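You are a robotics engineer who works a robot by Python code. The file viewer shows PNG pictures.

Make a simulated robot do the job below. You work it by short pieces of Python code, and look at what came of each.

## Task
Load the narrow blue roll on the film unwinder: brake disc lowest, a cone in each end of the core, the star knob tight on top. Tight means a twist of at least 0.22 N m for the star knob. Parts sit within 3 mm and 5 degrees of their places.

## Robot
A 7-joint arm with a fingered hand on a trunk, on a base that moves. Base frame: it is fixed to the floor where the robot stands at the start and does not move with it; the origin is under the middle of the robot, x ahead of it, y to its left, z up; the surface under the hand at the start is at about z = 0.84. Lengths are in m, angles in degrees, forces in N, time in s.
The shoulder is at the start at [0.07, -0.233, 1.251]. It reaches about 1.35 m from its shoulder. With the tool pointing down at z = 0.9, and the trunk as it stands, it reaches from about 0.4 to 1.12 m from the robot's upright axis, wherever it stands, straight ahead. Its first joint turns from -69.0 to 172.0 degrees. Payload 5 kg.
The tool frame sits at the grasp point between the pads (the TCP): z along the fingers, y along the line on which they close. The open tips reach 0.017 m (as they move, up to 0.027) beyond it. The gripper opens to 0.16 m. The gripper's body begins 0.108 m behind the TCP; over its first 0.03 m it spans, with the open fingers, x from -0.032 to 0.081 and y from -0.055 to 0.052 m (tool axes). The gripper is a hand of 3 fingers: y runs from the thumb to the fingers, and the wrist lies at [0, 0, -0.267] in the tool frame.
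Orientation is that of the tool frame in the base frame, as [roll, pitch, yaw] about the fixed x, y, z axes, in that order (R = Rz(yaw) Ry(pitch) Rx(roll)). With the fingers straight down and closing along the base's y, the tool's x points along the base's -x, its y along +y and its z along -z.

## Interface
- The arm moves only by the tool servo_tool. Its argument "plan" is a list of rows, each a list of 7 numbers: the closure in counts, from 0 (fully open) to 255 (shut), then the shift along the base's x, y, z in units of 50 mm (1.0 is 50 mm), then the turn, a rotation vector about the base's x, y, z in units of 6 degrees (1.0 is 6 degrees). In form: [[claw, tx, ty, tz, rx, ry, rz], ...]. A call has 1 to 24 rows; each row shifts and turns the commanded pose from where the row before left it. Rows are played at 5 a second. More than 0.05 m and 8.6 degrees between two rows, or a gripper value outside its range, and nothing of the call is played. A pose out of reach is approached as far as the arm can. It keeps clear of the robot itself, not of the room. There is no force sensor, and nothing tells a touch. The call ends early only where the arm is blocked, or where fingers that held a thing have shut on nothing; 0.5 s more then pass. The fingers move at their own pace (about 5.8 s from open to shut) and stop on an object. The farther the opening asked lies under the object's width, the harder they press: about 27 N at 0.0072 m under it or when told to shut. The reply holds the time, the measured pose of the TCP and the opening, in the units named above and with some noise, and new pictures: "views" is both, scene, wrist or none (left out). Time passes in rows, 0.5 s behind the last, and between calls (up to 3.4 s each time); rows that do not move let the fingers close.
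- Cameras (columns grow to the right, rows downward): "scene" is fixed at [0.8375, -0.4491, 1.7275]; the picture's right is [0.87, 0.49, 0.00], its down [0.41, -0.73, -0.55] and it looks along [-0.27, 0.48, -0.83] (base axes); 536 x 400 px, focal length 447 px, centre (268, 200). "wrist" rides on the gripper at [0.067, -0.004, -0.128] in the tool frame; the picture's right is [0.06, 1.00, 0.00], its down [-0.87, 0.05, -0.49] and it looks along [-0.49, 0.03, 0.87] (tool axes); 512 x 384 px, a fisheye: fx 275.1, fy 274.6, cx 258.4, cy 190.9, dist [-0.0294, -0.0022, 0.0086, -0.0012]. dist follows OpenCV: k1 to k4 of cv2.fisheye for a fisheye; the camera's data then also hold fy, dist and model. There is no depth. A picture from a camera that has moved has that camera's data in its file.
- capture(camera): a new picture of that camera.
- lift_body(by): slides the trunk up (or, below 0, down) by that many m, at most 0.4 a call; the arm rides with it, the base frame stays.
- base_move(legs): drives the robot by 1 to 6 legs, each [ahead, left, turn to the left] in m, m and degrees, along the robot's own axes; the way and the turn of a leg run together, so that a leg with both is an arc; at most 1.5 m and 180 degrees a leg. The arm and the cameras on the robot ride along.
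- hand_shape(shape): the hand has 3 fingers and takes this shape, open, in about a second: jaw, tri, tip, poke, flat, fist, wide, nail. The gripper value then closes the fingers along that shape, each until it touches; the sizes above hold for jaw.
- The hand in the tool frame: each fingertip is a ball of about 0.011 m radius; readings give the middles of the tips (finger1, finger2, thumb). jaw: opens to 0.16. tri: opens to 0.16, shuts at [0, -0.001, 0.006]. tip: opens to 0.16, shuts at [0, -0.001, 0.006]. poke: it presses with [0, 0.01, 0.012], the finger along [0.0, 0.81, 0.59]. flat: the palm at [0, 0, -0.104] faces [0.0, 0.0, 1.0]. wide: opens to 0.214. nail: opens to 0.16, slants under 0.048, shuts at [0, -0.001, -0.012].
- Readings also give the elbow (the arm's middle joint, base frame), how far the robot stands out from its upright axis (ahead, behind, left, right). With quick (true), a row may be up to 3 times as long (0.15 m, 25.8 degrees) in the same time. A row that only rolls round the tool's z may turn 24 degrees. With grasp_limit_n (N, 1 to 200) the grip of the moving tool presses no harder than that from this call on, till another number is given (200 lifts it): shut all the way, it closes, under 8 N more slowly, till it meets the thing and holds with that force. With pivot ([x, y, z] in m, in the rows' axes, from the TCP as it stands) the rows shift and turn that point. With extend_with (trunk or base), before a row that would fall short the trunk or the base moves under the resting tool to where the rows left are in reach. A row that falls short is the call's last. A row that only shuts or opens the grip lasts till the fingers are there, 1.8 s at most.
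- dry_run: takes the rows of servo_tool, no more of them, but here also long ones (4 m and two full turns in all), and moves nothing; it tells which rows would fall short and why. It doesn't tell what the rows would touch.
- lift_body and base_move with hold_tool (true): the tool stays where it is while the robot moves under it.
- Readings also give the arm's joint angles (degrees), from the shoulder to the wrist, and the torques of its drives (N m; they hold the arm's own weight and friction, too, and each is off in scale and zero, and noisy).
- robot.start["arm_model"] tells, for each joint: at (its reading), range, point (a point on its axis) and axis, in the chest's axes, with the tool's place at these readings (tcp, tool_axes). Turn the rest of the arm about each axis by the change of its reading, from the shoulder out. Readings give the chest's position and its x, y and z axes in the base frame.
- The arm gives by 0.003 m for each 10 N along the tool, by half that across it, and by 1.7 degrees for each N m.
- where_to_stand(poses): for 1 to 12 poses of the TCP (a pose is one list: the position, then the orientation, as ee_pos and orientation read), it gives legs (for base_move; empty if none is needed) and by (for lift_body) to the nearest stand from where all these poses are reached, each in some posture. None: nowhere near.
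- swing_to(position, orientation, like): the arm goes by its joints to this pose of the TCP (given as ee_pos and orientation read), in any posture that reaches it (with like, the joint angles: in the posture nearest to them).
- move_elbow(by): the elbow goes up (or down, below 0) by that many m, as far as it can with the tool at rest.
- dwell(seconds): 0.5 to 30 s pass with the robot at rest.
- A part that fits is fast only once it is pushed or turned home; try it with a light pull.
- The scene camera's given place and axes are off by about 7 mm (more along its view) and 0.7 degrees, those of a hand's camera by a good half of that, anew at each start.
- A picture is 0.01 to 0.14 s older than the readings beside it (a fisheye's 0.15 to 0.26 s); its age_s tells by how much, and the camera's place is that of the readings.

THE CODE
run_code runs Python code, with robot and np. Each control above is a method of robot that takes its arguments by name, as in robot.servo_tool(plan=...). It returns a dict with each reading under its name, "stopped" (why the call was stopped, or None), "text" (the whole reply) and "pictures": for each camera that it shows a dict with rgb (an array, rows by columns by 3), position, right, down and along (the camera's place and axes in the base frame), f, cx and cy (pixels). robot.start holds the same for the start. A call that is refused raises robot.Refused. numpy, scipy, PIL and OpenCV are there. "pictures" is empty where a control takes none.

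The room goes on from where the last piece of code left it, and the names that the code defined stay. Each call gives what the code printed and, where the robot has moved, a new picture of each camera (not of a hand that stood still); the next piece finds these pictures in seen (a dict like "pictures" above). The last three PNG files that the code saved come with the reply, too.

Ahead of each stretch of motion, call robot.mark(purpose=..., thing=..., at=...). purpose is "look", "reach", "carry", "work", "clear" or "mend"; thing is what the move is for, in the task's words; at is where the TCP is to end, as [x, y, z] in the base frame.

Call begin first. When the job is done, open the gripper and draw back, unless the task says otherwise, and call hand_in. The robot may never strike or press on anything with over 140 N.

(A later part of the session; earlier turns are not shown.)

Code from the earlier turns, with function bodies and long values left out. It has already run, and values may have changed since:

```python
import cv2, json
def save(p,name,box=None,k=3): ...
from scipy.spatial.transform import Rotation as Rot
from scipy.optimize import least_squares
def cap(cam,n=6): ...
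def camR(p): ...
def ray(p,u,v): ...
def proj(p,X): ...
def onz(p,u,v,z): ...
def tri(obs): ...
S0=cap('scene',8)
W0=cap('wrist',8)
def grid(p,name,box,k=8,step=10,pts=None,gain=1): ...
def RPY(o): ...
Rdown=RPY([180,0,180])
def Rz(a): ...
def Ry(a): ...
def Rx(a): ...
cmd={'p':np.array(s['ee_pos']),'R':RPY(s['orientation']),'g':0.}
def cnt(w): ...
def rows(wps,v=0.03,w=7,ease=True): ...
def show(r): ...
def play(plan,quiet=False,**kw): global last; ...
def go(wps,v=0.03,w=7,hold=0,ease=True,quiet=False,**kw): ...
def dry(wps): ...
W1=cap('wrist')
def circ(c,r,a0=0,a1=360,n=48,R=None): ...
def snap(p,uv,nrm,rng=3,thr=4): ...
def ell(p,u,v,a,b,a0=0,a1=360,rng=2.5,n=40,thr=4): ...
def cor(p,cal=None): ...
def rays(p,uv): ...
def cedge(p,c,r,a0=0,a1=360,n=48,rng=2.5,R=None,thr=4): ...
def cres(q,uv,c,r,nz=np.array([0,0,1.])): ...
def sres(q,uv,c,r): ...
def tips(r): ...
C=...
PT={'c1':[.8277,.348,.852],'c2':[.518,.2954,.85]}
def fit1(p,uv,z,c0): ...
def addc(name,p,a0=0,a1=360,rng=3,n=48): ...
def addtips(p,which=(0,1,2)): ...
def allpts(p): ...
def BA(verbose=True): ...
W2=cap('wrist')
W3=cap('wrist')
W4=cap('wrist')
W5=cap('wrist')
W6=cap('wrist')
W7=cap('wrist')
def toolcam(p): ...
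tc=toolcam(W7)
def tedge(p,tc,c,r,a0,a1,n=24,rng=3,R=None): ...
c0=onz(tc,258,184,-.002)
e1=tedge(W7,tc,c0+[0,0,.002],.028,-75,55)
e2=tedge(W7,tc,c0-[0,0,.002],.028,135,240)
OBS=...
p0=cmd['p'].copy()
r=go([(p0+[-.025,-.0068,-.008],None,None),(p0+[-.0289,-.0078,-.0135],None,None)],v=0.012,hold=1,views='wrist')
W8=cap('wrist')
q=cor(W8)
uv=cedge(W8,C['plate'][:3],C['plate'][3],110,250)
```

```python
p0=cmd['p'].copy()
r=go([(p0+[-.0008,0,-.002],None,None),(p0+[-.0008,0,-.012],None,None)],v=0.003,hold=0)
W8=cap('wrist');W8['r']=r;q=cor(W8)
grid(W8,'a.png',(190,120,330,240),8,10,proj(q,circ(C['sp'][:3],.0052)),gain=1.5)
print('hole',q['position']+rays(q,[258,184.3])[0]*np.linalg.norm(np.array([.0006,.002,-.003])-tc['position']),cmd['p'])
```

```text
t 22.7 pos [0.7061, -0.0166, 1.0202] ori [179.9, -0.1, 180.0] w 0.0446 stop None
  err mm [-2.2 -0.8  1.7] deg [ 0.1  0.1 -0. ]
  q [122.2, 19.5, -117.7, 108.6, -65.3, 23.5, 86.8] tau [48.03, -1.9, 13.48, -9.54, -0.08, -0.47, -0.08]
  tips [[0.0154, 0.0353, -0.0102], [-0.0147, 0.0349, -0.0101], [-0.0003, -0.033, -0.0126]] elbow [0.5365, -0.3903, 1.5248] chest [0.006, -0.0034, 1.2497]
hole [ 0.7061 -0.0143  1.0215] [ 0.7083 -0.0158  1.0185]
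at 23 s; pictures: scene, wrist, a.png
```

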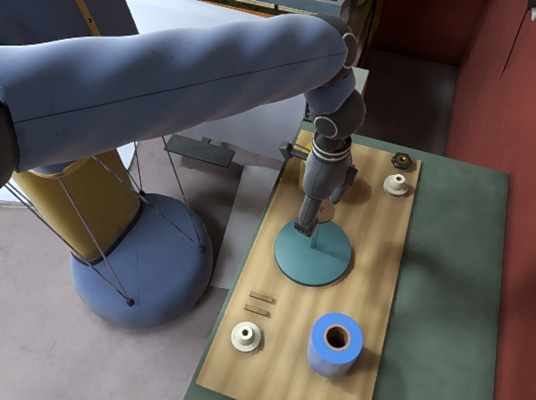

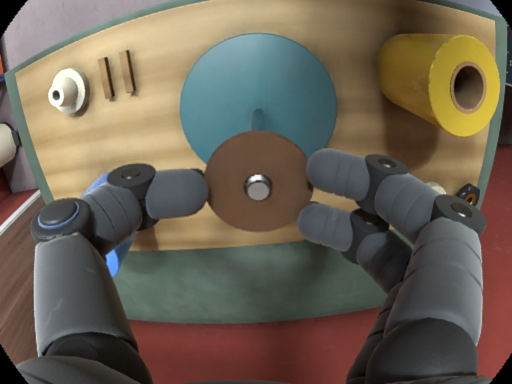

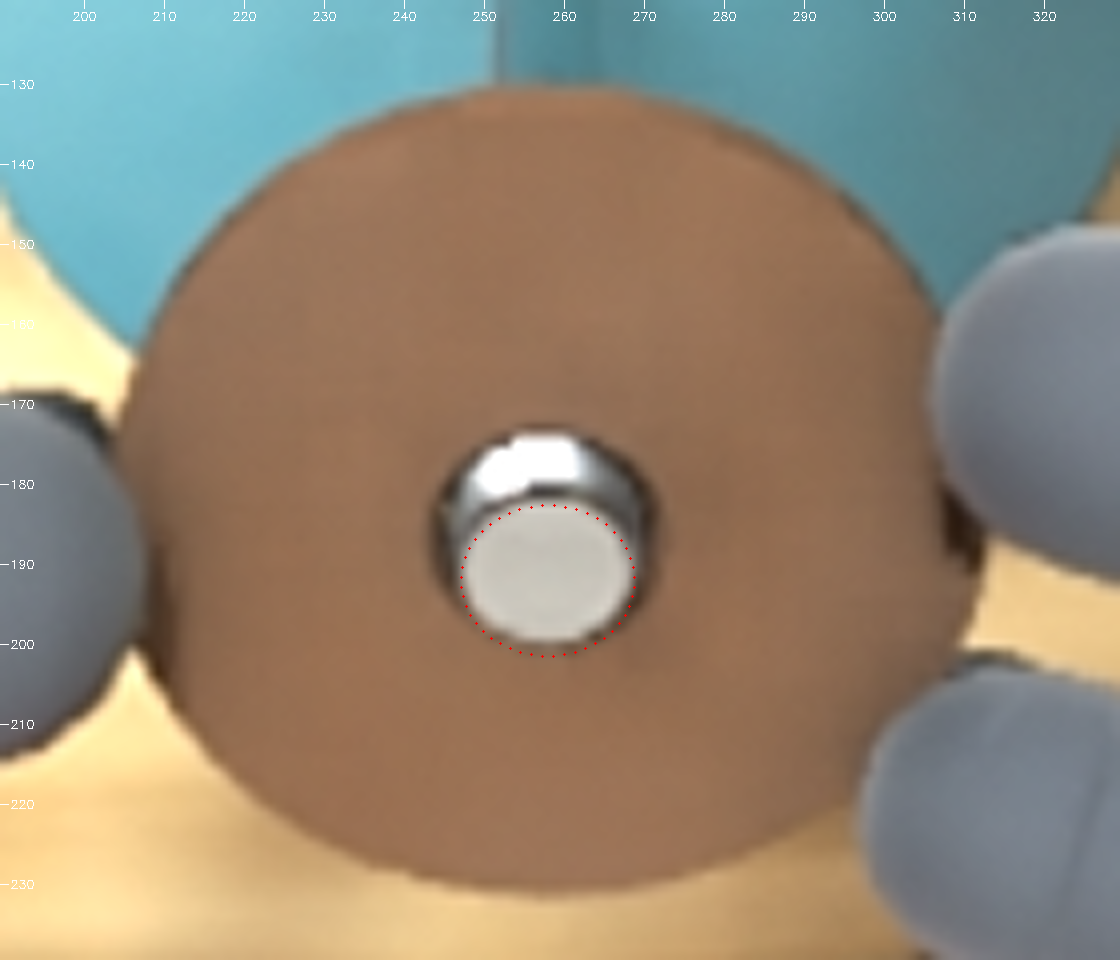

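```python
r=go([([0.7082,-0.0158,0.934],None,None)],v=0.011,hold=0)
W9=cap('wrist');W9['r']=r;save(W9,'a.png',k=2)
if not r['stopped']:
    robot.mark(purpose='clear',thing='brake disc',at=[0.706,-0.016,1.07])
    r=play([[cnt(.078),0,0,0,0,0,0]])
    W10=cap('wrist');W10['r']=r;S10=cap('scene');S10['r']=r
```

```text
t 25.0 pos [0.7067, -0.0178, 0.9355] ori [179.9, -0.2, 180.0] w 0.0447 stop None
  err mm [-1.5 -2.   1.5] deg [ 0.1  0.2 -0. ]
  q [116.6, 18.6, -120.6, 108.8, -61.9, 17.0, 87.6] tau [50.12, -1.83, 15.04, -6.41, 0.29, -0.56, -0.13]
  tips [[0.0154, 0.0353, -0.0102], [-0.0147, 0.0349, -0.0101], [-0.0003, -0.033, -0.0126]] elbow [0.5661, -0.3814, 1.4731] chest [0.0062, -0.0035, 1.2497]
t 26.5 pos [0.7071, -0.0176, 0.9355] ori [179.9, -0.1, 180.0] w 0.078 stop None
  err mm [-1.1 -1.8  1.5] deg [ 0.1  0.1 -0. ]
  q [116.6, 18.6, -120.6, 108.8, -61.9, 16.9, 87.6] tau [49.17, -2.48, 14.13, -7.39, -0.02, -0.2, -0.09]
  tips [[0.0147, 0.051, 0.0078], [-0.0152, 0.0486, 0.006], [-0.0002, -0.0509, 0.0056]] elbow [0.5661, -0.3814, 1.4731] chest [0.0063, -0.0033, 1.2497]
at 27 s; pictures: scene, wrist, a.png
```

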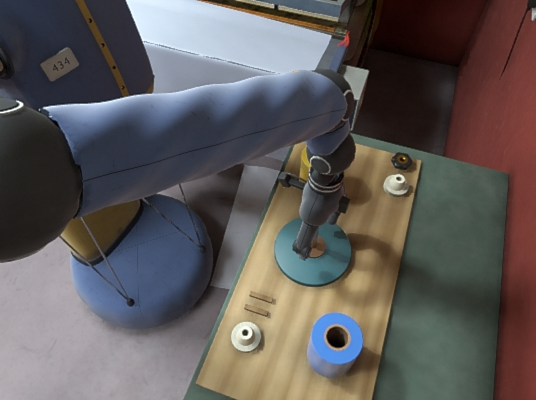

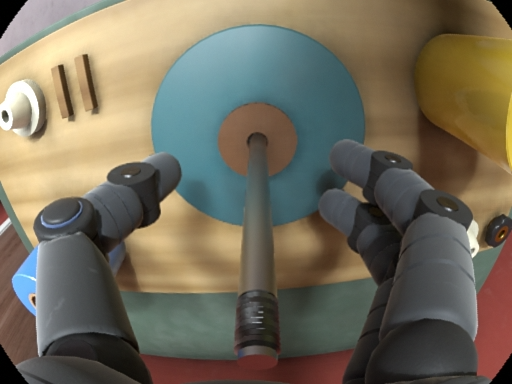

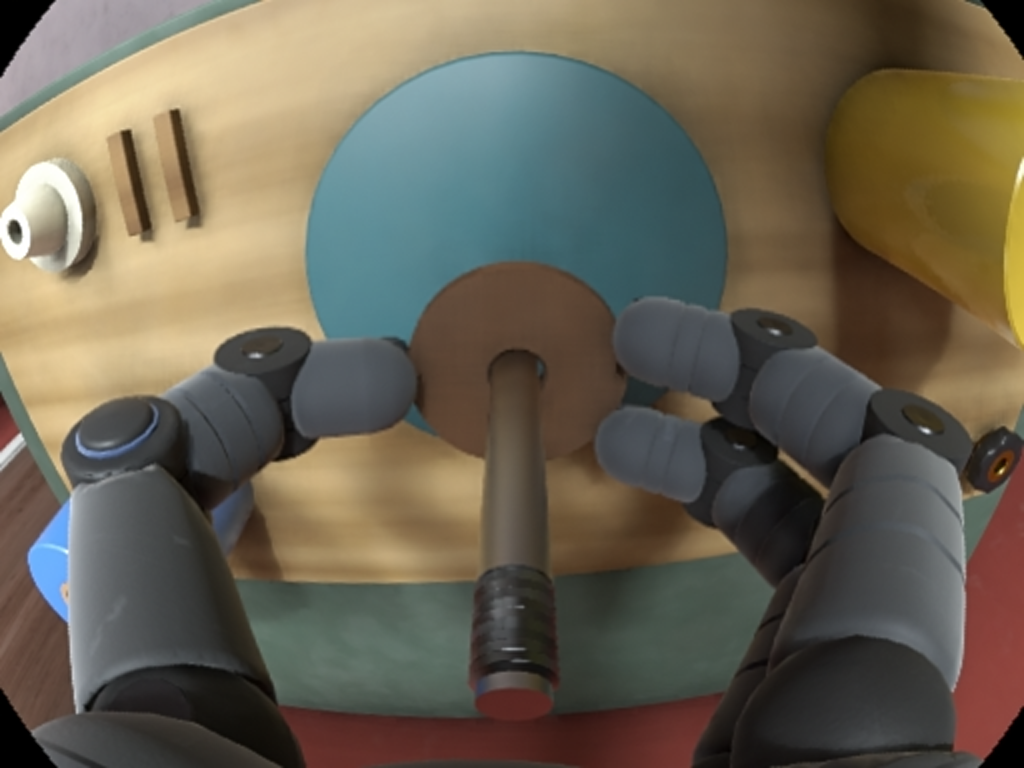

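```python
C['cBtop'][3]=.013
robot.mark(purpose='reach',thing='lower cone',at=[0.805,0.241,0.868])
r=robot.hand_shape(shape='jaw');cmd['g']=0;print(r['grip_width'])
RA=Rz(70)*Rdown
r=go([([0.765,-0.008,0.975],Rz(5)*Rdown,cnt(.14)),([0.795,0.11,0.99],Rz(38)*Rdown,cnt(.105)),([0.808,0.24,0.955],RA,cnt(.072))],v=0.026,w=7,hold=2)
W11=cap('wrist');W11['r']=r;S11=cap('scene');S11['r']=r
q=cor(W11);cA=C['cAtop'][:2]
pts=np.vstack([proj(q,circ([*cA,z],rr)) for z,rr in [(.862,.0285),(.8853,.013)]]+[proj(q,circ(C['ring'][:3],.013))])
grid(W11,'a.png',(150,60,380,250),6,20,pts)
```

```text
0.1591
t 31.1 pos [0.8057, 0.2404, 0.9554] ori [179.5, 0.0, -109.8] w 0.0717 stop None
  err mm [-2.3  0.4  0.4] deg [0.17 0.47 0.2 ]
  q [116.7, -10.1, -125.6, 75.7, -56.1, 35.0, 17.9] tau [52.06, 9.32, 10.67, -12.64, -0.08, -0.24, -0.07]
  tips [[0.015, 0.0469, 0.0067], [-0.0148, 0.0463, 0.0062], [0.0, -0.0482, 0.006]] elbow [0.5706, -0.104, 1.4745] chest [0.0062, 0.0009, 1.2496]
at 31 s; pictures: scene, wrist, a.png
```

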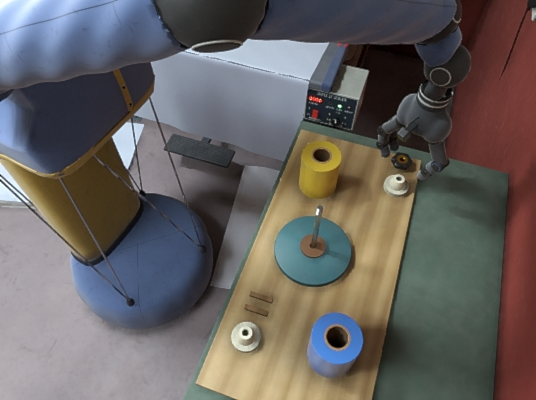

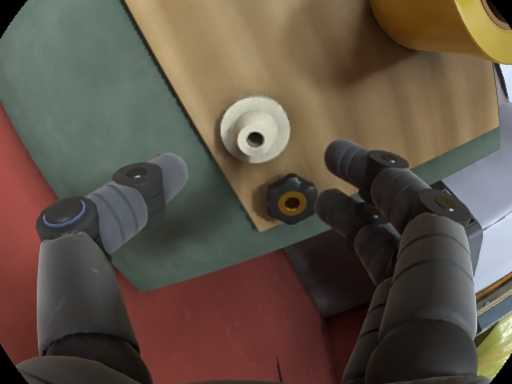

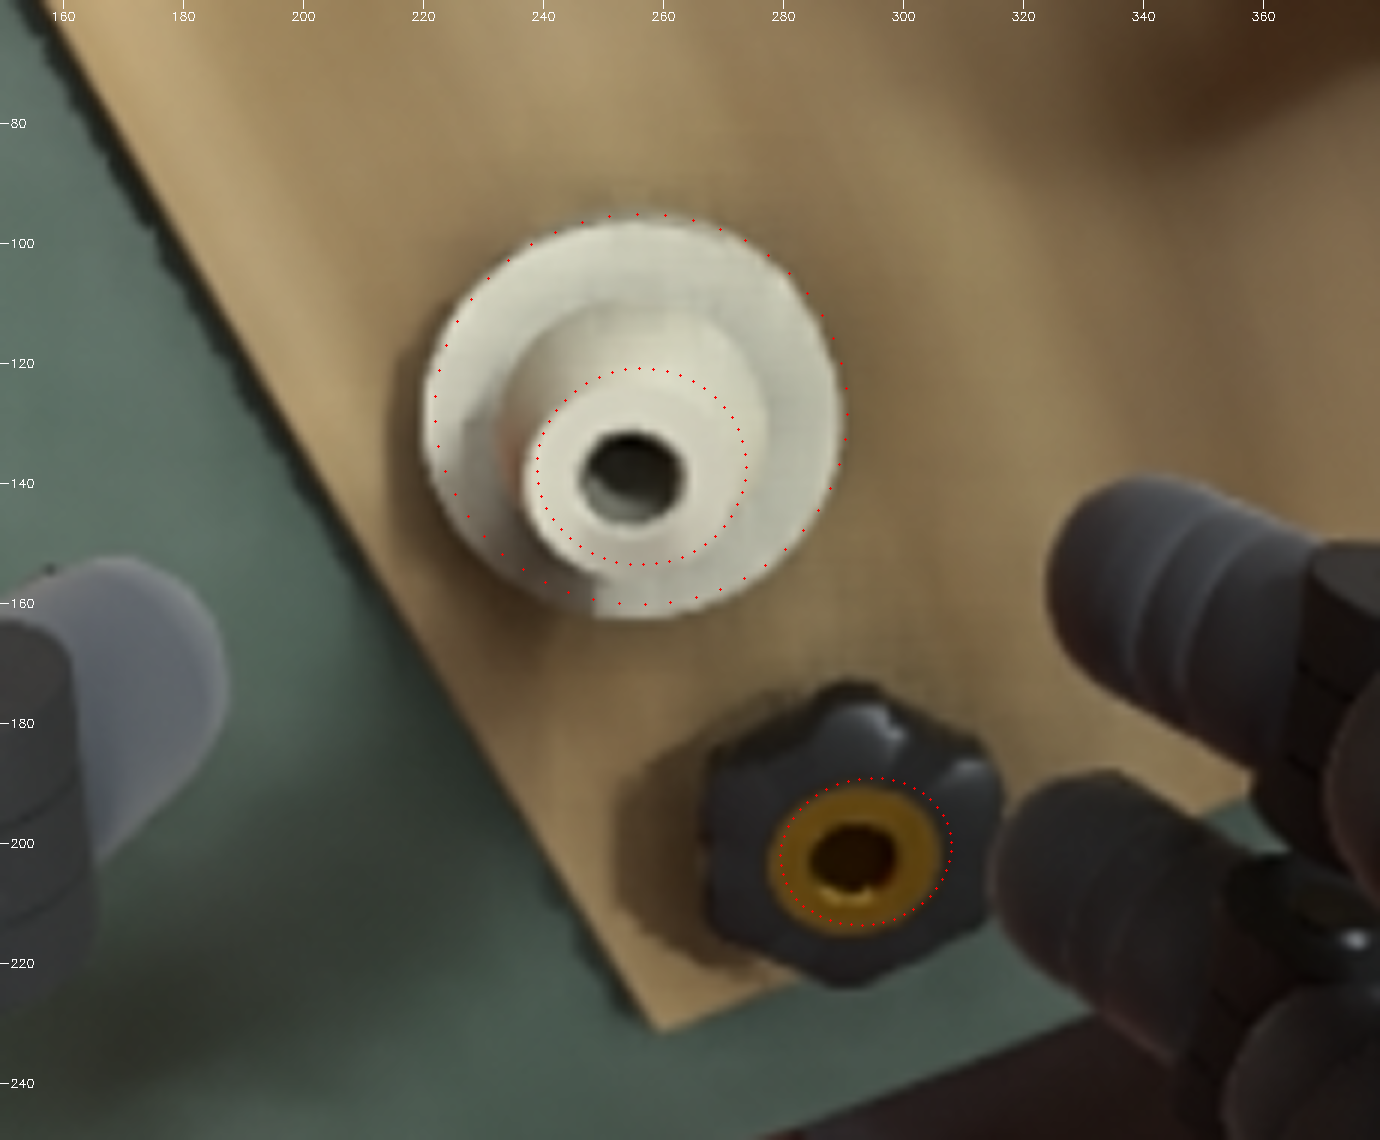

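```python
WS=[W0,W1,W2,W3,W4,W5,W6,W7,W8,W9,W10,W11]
def offs(W):
    r=W['r'];return RPY(r['orientation']).inv().apply(W.get('pos0',W['position'])-np.array(r['ee_pos']))
MO=np.mean([offs(W) for W in WS],0);print(MO,np.std([offs(W) for W in WS],0))
MO=np.array([.0669,-.0040,-.1276])
def blend(W):
    W.setdefault('pos0',W['position']);r=W['r'];W['position']=.3*W['pos0']+.7*(np.array(r['ee_pos'])+RPY(r['orientation']).apply(MO));return W
for W in WS: blend(W)
def wcap(r):
    W=cap('wrist');W['r']=r;return blend(W)
def scap(r):
    S=cap('scene');S['r']=r;return S
C['cAfl']=[.806,.241,.862,.0285]
addc('ring',W11);addc('cAtop',W11,-30,120);addtips(W11)
OBS+=[('m','cAtop',W11,np.array([[254.6,139.1]]),1),('p','c1',W11,np.array([[259.6,231.8]]),1)]
addc('sp',W8);addc('sp',W10,rng=4);addc('plate',W10,100,260)
BA(False)
uv=cedge(W11,C['cAfl'][:3],.0285);print('flange',fit1(W11,uv,.862,C['cAfl']),onz(cor(W11),254.6,139.1,C['cAtop'][2]))
grid(W10,'a.png',(220,270,300,375),9,10,allpts(W10),gain=1.6)
```

```text
[ 0.0669 -0.0037 -0.1269] [0.0005 0.0007 0.0007]
ring 48 [0.7921 0.313  0.0131] 0.14
cAtop 39 [0.8069 0.2417 0.013 ] 0.3
sp 41 [ 0.7061 -0.0145  0.005 ] 0.18
sp 22 [ 0.7057 -0.0153  0.0053] 0.58
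plate 48 [ 0.7057 -0.0154  0.0846] 0.13
w [ 2.296  -0.0198  2.3286] [-0.0997  0.1993 -0.1852] sd [0.2962 0.3066 0.4391] [0.0771 0.0646 0.0617]
s [  6.0994   0.0764 -21.1645] [-0.0405 -0.3062  0.1058] tipr [0.0103 0.0116] cost 130.69890221426948
disc [0.7036 0.2787 0.8539 0.0284] sd [0.3307 0.2108 0.8525 0.1991]
cAtop [0.8056 0.2407 0.8849 0.0132] sd [0.2079 0.1886 0.4941 0.1638]
ring [0.7912 0.3126 0.8711 0.0132] sd [0.1987 0.1912 0.4932 0.1577]
yel [0.635  0.1559 0.9592 0.0449] sd [0.2444 0.3225 0.5389 0.2145]
yelin [0.6349 0.1562 0.9613 0.0189] sd [0.2277 0.2841 0.4764 0.138 ]
plate [ 0.7052 -0.0141  0.8618  0.0847] sd [0.4175 0.3759 0.8001 0.2943]
sp [ 0.7059 -0.0142  1.0294  0.0053] sd [0.3483 0.305  0.5335 0.0738]
cBtop [ 0.6759 -0.2519  0.883  -0.0159] sd [0.6302 1.031  1.2201 0.    ]
c1 [0.833  0.3534 0.8486] sd [0.5767 0.4925 0.9091]
c2 [0.5193 0.2981 0.8473] sd [0.7879 0.7426 2.3527]
r1 [ 0.6356 -0.1643  0.8559] sd [0.6902 0.9861 1.7135]
r2 [ 0.6844 -0.1552  0.8581] sd [0.6682 0.9417 1.6736]
r3 [ 0.6429 -0.2026  0.8564] sd [0.7193 1.0897 1.6409]
r4 [ 0.6909 -0.1941  0.8566] sd [0.7054 1.0722 1.6943]
flange [0.8058 0.2415 0.029 ] [0.8058 0.2412 0.8849]
at 31 s; pictures: a.png
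```

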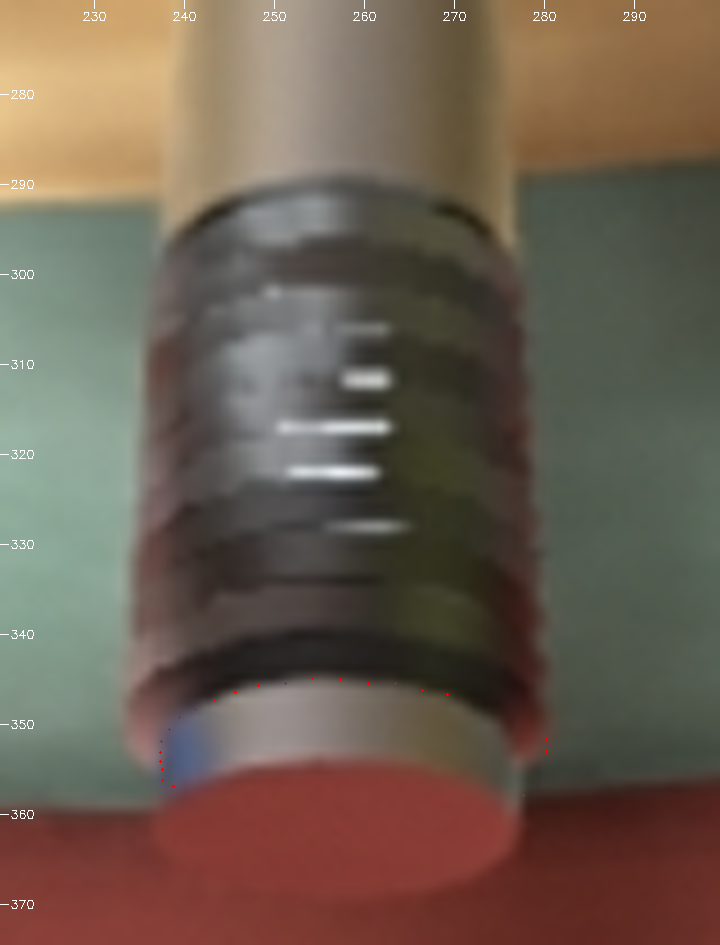

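```python
OBS=[o for o in OBS if not(o[1]=='sp' and o[2] is W10)]+[('m','sp',W10,np.array([[257.0,361.3]]),1)]
BA(False)
def grasp_tcp(c,R,dy=.0012,dz=.0062): return np.array(c)-R.apply([0,dy,dz])
t=grasp_tcp([.8057,.2410,.8625],RA);print(t)
r=go([(t+np.array([.0022,0,-.0008])+[0,0,.015],RA,cnt(.064)),(t+np.array([.0022,0,-.0008]),RA,cnt(.064))],v=0.014,hold=0)
W12=wcap(r);S12=scap(r)
grid(W12,'a.png',(150,100,380,290),6,20);grid(S12,'b.png',(355,130,445,215),10,10,gain=1.3)
```

```text
w [2.457  0.035  2.3948] [-0.0817  0.1562 -0.202 ] sd [0.2965 0.3108 0.4427] [0.0766 0.0653 0.0657]
s [  5.641   -1.1434 -19.1392] [-0.085  -0.268   0.1364] tipr [0.0102 0.0116] cost 123.65860670777714
disc [0.7036 0.2786 0.8541 0.0284] sd [0.3323 0.2155 0.857  0.1995]
cAtop [0.8055 0.2407 0.885  0.0132] sd [0.2108 0.1893 0.4962 0.1638]
ring [0.7912 0.3126 0.8711 0.0132] sd [0.1996 0.1921 0.4952 0.1577]
yel [0.635  0.1559 0.9594 0.0449] sd [0.2491 0.3315 0.5385 0.2152]
yelin [0.6349 0.1563 0.9615 0.0189] sd [0.2338 0.2954 0.4763 0.1378]
plate [ 0.705  -0.0139  0.8627  0.0844] sd [0.4267 0.378  0.7953 0.2919]
sp [ 0.7056 -0.014   1.0309  0.0051] sd [0.3654 0.2971 0.5477 0.0997]
cBtop [ 0.6757 -0.2511  0.8841 -4.331 ] sd [0.6519 1.0329 1.2194 0.    ]
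c1 [0.8329 0.3533 0.8486] sd [0.584  0.4926 0.9129]
c2 [0.5194 0.298  0.8473] sd [0.7749 0.7477 2.3477]
r1 [ 0.6356 -0.1637  0.8571] sd [0.702  0.9858 1.7067]
r2 [ 0.6842 -0.1548  0.8593] sd [0.6795 0.9413 1.6692]
r3 [ 0.6428 -0.2019  0.8576] sd [0.739  1.0891 1.6361]
r4 [ 0.6907 -0.1935  0.8578] sd [0.7192 1.071  1.681 ]
[0.8068 0.2406 0.8687]
t 33.3 pos [0.8079, 0.2411, 0.8686] ori [179.6, -0.1, -109.9] w 0.064 stop None
  err mm [-1.1276  0.5104  0.7   ] deg [0.04 0.41 0.1 ]
  q [108.9, -10.3, -125.2, 73.6, -57.1, 28.4, 16.3] tau [57.15, 4.77, 10.06, -11.22, -0.28, -0.18, 0.03]
  tips [[0.0151, 0.0422, 0.006], [-0.0143, 0.0436, 0.0054], [0.0002, -0.044, 0.0045]] elbow [0.594, -0.0999, 1.4068] chest [0.0065, 0.001, 1.2498]
at 33 s; pictures: scene, wrist, a.png, b.png
```

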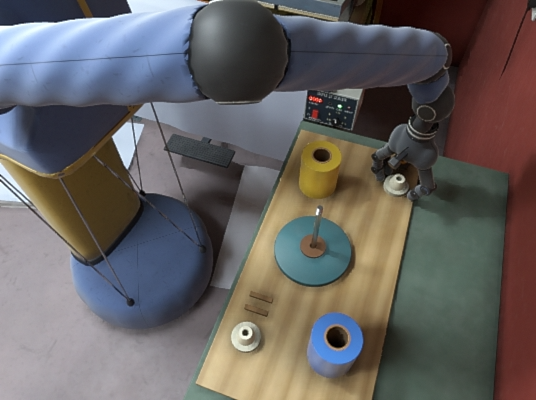

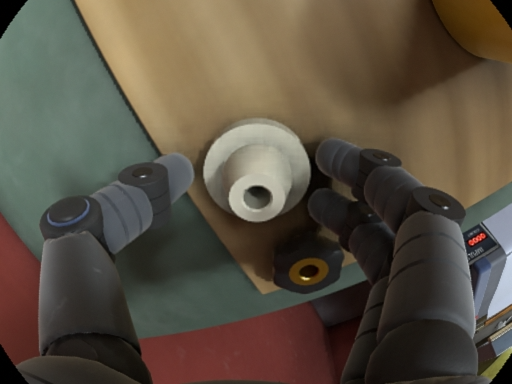

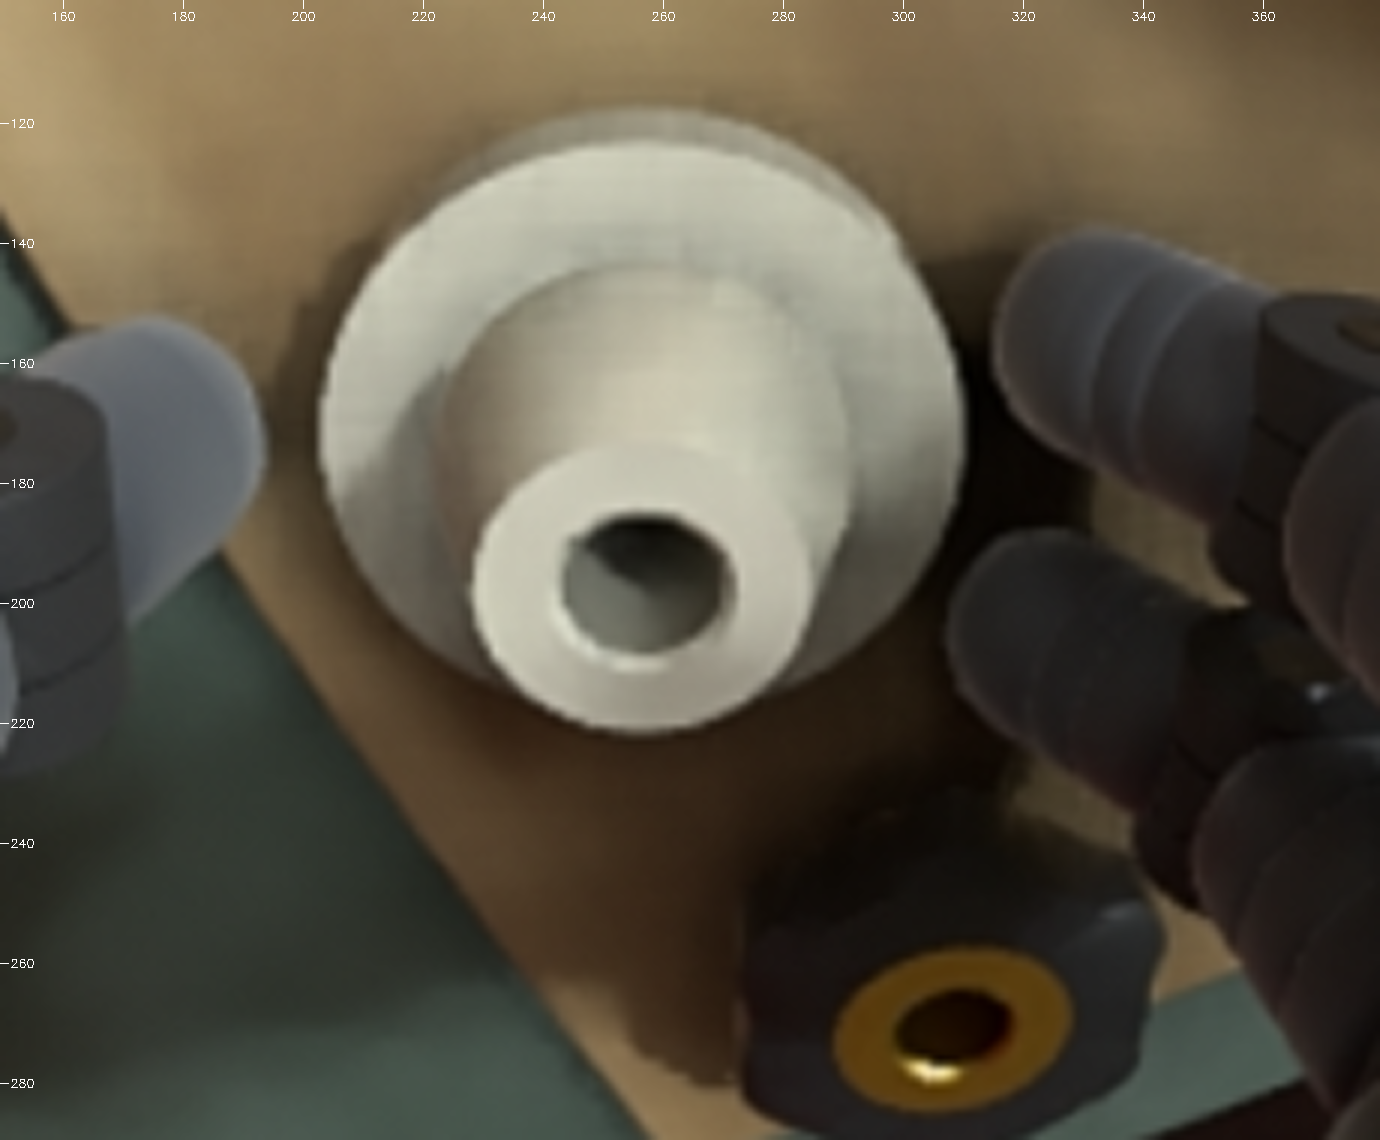

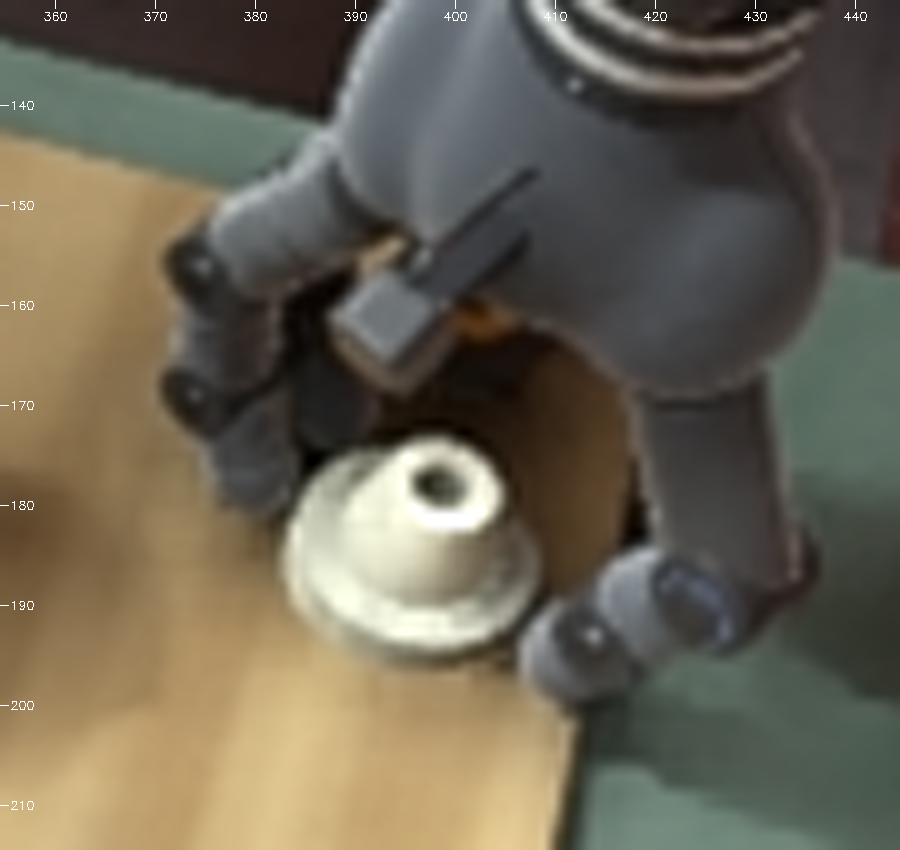

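```python
C['cBtop'][3]=.013
addc('cAfl',W12,130,370);addc('cAfl',W11,0,360);addc('cAfl',W2,60,260);addc('cAfl',W1,30,270);addc('cAtop',W12,-40,160);addc('ring',W12);addtips(W12)
BA(False);C['cBtop'][3]=.013
uv=cedge(W12,[*C['cAfl'][:2],.85],.029,225,275,thr=2)
for z in(.848,.85,.852): print(z,cres(cor(W12),uv,[*C['cAfl'][:2],z],C['cAfl'][3]).mean())
r=go([(cmd['p']+[-.0008,0,-.0008],None,cnt(.058))],ease=False,grasp_limit_n=8,quiet=True)
r=play([[cnt(.035),0,0,0,0,0,0]])
robot.mark(purpose='carry',thing='lower cone',at=[0.706,-0.014,0.936])
r=go([(cmd['p']+[0,0,.04],None,None)],v=0.01)
W13=wcap(r);grid(W13,'a.png',(150,100,380,290),6,20)
```

```text
cAfl 46 [0.8061 0.2416 0.029 ] 0.21
cAfl 43 [0.8058 0.2415 0.029 ] 0.28
cAfl 47 [0.8036 0.241  0.0289] 0.24
cAfl 47 [0.8042 0.2406 0.029 ] 0.26
cAtop 48 [0.8063 0.2421 0.0132] 0.17
ring 48 [0.7919 0.3139 0.0132] 0.11
w [ 2.6678 -0.5015  2.3355] [-0.2091  0.1785 -0.1702] sd [0.2677 0.2991 0.4055] [0.0641 0.0592 0.062 ]
s [  4.5799  -1.0859 -18.5073] [-0.0776 -0.1929  0.0855] tipr [0.0102 0.0119] cost 161.09702934873536
disc [0.7037 0.2789 0.8544 0.0283] sd [0.3113 0.1913 0.8226 0.1984]
cAtop [0.8054 0.241  0.8855 0.0132] sd [0.159  0.1608 0.4057 0.1131]
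cAfl [0.8053 0.2411 0.8614 0.0291] sd [0.1587 0.1598 0.4266 0.1288]
ring [0.7911 0.3127 0.8716 0.0132] sd [0.1511 0.1825 0.3974 0.1279]
yel [0.635  0.1563 0.9592 0.0449] sd [0.2341 0.3124 0.5104 0.2135]
yelin [0.6348 0.1566 0.9613 0.0189] sd [0.2196 0.2717 0.4451 0.1374]
plate [ 0.7051 -0.0135  0.8624  0.0844] sd [0.4012 0.3431 0.7643 0.289 ]
sp [ 0.7054 -0.0137  1.0307  0.0051] sd [0.3591 0.2779 0.5224 0.0998]
cBtop [ 0.6758 -0.2507  0.8837  0.0181] sd [0.6343 1.0083 1.19      nan]
c1 [0.8328 0.3534 0.8493] sd [0.5639 0.4923 0.8449]
c2 [0.5197 0.2984 0.8472] sd [0.7676 0.7378 2.3405]
r1 [ 0.6357 -0.1633  0.8567] sd [0.6811 0.9649 1.6876]
r2 [ 0.6843 -0.1543  0.859 ] sd [0.6616 0.9203 1.6503]
r3 [ 0.6429 -0.2015  0.8572] sd [0.7198 1.0685 1.6155]
r4 [ 0.6908 -0.193   0.8575] sd [0.7015 1.0487 1.6595]
0.848 1.9360326793487805
0.85 1.110187616272255
0.852 0.257861133592341
t 34.9 pos [0.8064, 0.2416, 0.8677] ori [179.6, -0.1, -109.9] w 0.0514 stop None
  err mm [-1.8276  1.0104  0.6   ] deg [0.04 0.41 0.1 ]
  q [108.9, -10.3, -125.1, 73.8, -57.1, 28.2, 16.4] tau [56.27, 7.22, 9.49, -10.45, 0.12, -0.16, -0.13]
  tips [[0.0147, 0.0366, 0.0065], [-0.0153, 0.0359, 0.0063], [-0.0004, -0.037, 0.0045]] elbow [0.5929, -0.1046, 1.4074] chest [0.0065, 0.001, 1.2497]
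t 36.4 pos [0.8066, 0.241, 0.9073] ori [179.6, 0.0, -110.0] w 0.0506 stop None
  err mm [-1.6276  0.4104  0.2   ] deg [0.14 0.38 0.  ]
  q [111.5, -9.6, -123.6, 74.4, -58.8, 30.0, 15.9] tau [53.68, 8.46, 10.29, -11.07, -0.17, -0.29, -0.12]
  tips [[0.0147, 0.0366, 0.0065], [-0.0163, 0.0348, 0.0059], [-0.0007, -0.0371, 0.0055]] elbow [0.5883, -0.1068, 1.4325] chest [0.0064, 0.001, 1.2498]
at 36 s; pictures: scene, wrist, a.png
```

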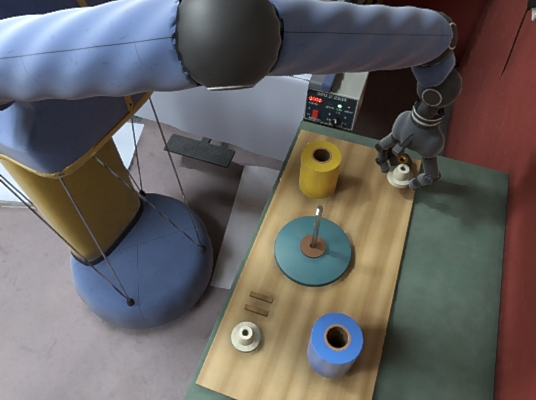

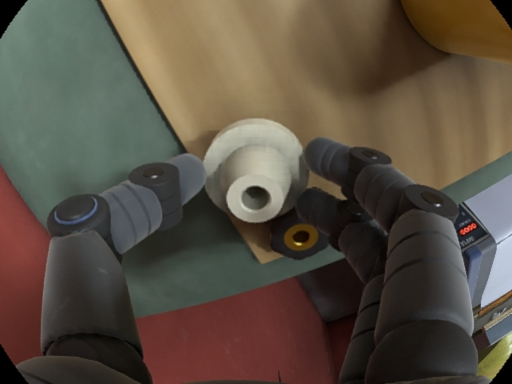

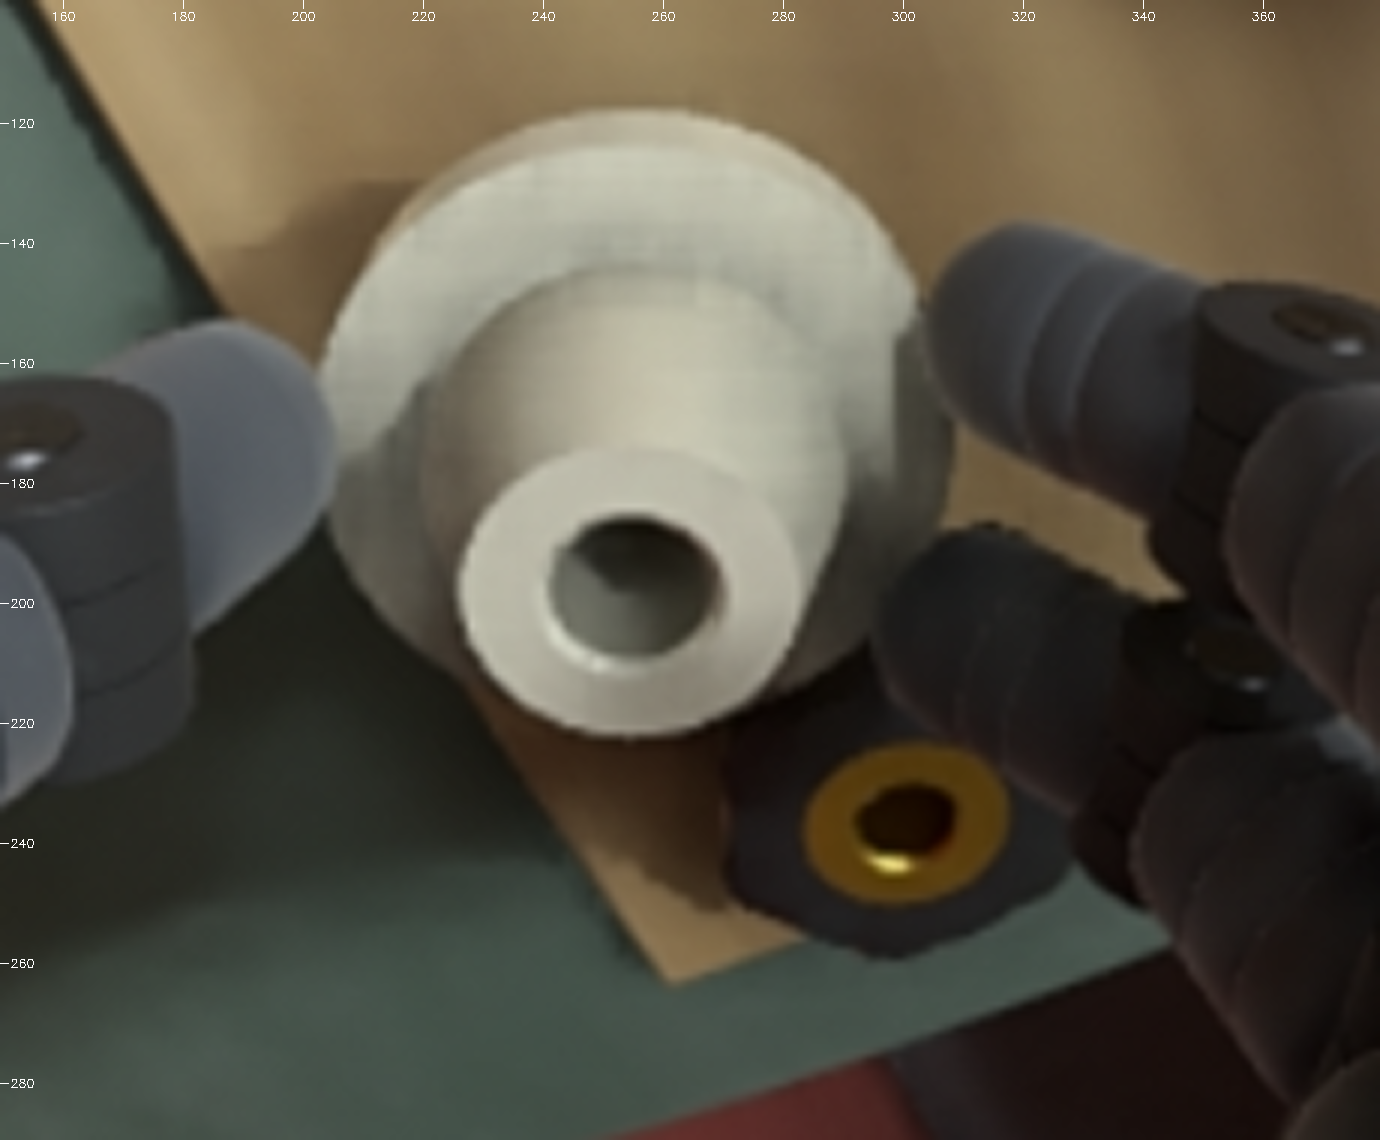

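```python
r=go([([0.795,0.21,0.99],None,None),([0.76,0.125,1.052],None,None),([0.7205,0.0205,1.058],None,None)],v=0.025,hold=1)
W14=wcap(r)
def axR(n):
    n=np.array(n)/np.linalg.norm(n);v=np.cross([0,0,1],n);return Rot.from_rotvec(v/max(np.linalg.norm(v),1e-12)*np.arccos(np.clip(n[2],-1,1)))
def fitpose(W,c0,R0,feats,iters=(3,1.5)):
    """feats: (radius,height along axis,a0,a1) in frame R0; returns centre, rotation, points"""
    q=cor(W);c=np.array(c0,float);R=R0
    for rng in iters:
        E=[cedge(W,c+R.apply([0,0,h]),rr,a0,a1,max(8,int((a1-a0)/6)),rng,R,2) for rr,h,a0,a1 in feats]
        def f(x):
            n=(R*Rot.from_rotvec([x[3],x[4],0])).apply([0,0,1.]);return np.concatenate([cres(q,e,x[:3]+n*h,rr,n) for e,(rr,h,_,_) in zip(E,feats) if len(e)])
        o=least_squares(f,np.r_[c,0,0],x_scale=[.001]*3+[.02]*2,loss='cauchy',f_scale=.3);c=o.x[:3];R=R*Rot.from_rotvec([o.x[3],o.x[4],0])
    print('fit c',c,'axis',R.apply([0,0,1.]),'res',np.median(abs(o.fun)).round(2),len(o.fun))
    return c,R,np.vstack(E)
FC=[(.029,0,-70,60),(.029,0,100,135),(.0132,.0241,80,280)]
fitpose(W12,C['cAfl'][:3],Rz(250),FC)
c,R,E=fitpose(W14,np.array(r['ee_pos'])+RA.apply([0,.001,.0065]),Rz(250),FC)
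uv=cedge(W14,C['sp'][:3],.0051);print('sp',fit1(W14,uv,C['sp'][2],C['sp']))
grid(W14,'a.png',(170,70,350,240),7,10,np.vstack([E,uv]))
```

```text
t 39.7 pos [0.7187, 0.0196, 1.0582] ori [179.6, 0.1, -110.0] w 0.0503 stop None
  err mm [-1.8 -0.9  0.2] deg [0.23 0.34 0.  ]
  q [126.5, 15.1, -119.6, 104.8, -62.6, 29.2, 17.4] tau [47.78, 0.29, 14.39, -11.95, -0.22, -0.1, -0.2]
  tips [[0.0147, 0.0366, 0.0065], [-0.0163, 0.0348, 0.0059], [-0.0007, -0.0371, 0.0055]] elbow [0.5239, -0.3458, 1.564] chest [0.0049, -0.0027, 1.2505]
fit c [0.8059 0.2416 0.8613] axis [-0.0009  0.      1.    ] res 0.1 61
fit c [0.7179 0.0195 1.0515] axis [ 0.0013 -0.0142  0.9999] res 0.14 58
sp [ 0.7047 -0.0163  0.0049]
at 40 s; pictures: scene, wrist, a.png
```

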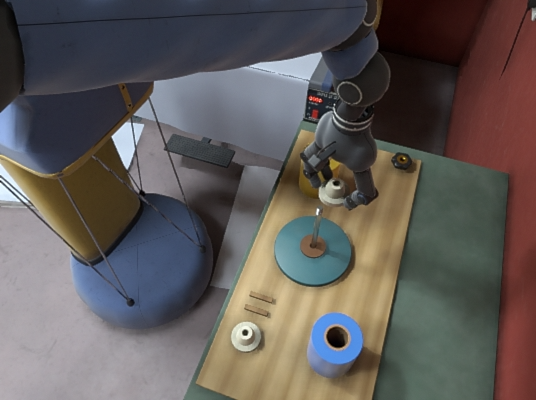

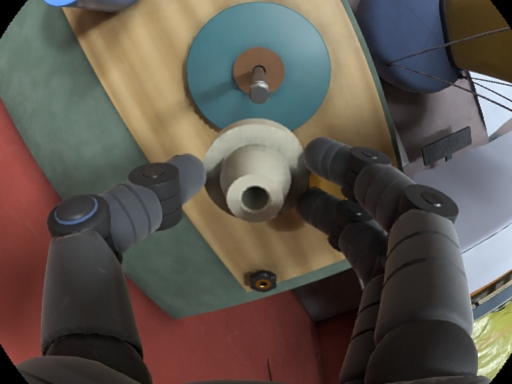

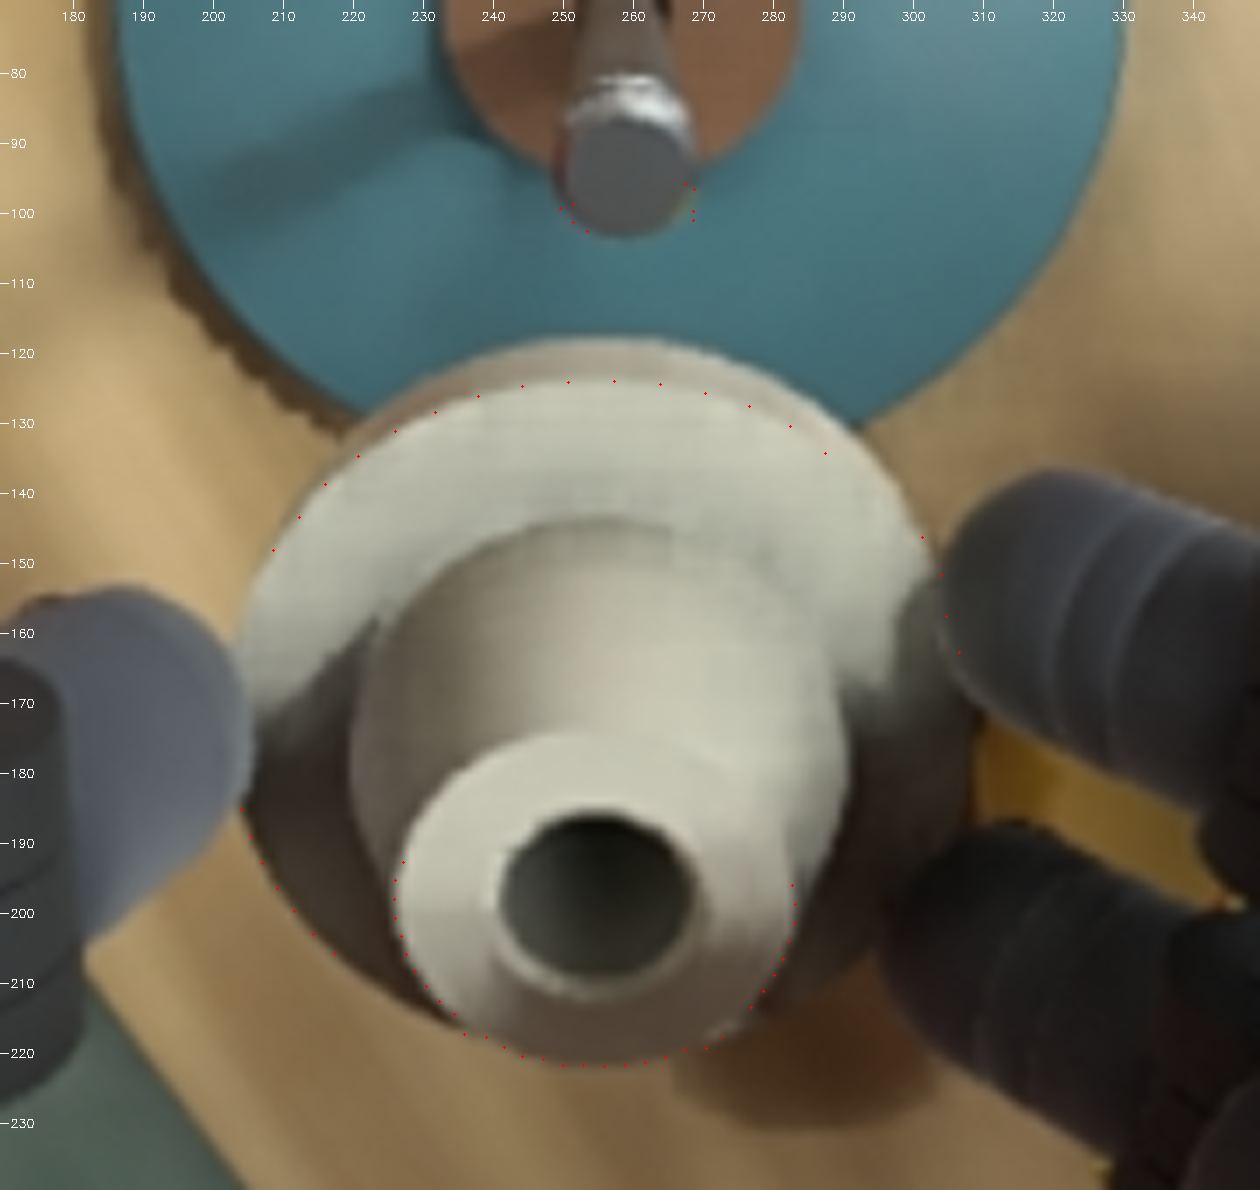

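```python
q=cor(W14);print(proj(q,C['sp'][:3]),onz(q,259.1,95.1,C['sp'][2]))
uv=cedge(W14,C['plate'][:3],.0845,130,380,rng=4);print('plate',fit1(W14,uv,C['plate'][2],C['plate']))
uv2=cedge(W14,[.7051,-.0135,.8665],.028,rng=4);print('disc',fit1(W14,uv2,.8665,[.7051,-.0135,0,.028]))
uv3=cedge(W14,C['ring'][:3],.013,rng=3);print('ring',fit1(W14,uv3,C['ring'][2],C['ring']),C['ring'])
print(W14['pos0'],W14['position'])
S14=scap(r)
for S in (S0,S11,S14):
    uv4=cedge(S,C['plate'][:3],.0845,0,200);print('S plate',fit1(S,uv4,C['plate'][2],C['plate']))
grid(W14,'a.png',(180,0,340,140),8,10,np.vstack([proj(q,circ(C['sp'][:3],.0051)),proj(q,circ(C['plate'][:3],.0845)),proj(q,circ([.7051,-.0135,.8665],.028))]))
grid(S14,'b.png',(280,150,380,270),9,10,np.vstack([proj(cor(S14),C['sp'][:3]),proj(cor(S14),circ(c,.029)),proj(cor(S14),c+[0,0,.0241])]))
```

```text
[[260.0661 103.2523]] [ 0.7046 -0.0184  1.0307]
plate [ 0.7055 -0.0174  0.0853]
disc [ 0.7044 -0.0181  0.0292]
ring [0.7918 0.3142 0.0153] [0.7911 0.3127 0.8716 0.0132]
[ 0.7023 -0.046   1.1866] [ 0.7009 -0.0454  1.1859]
S plate [ 0.7052 -0.0137  0.0842]
S plate [ 0.7053 -0.0136  0.0842]
S plate [ 0.7053 -0.0135  0.0842]
at 40 s; pictures: a.png, b.png
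```

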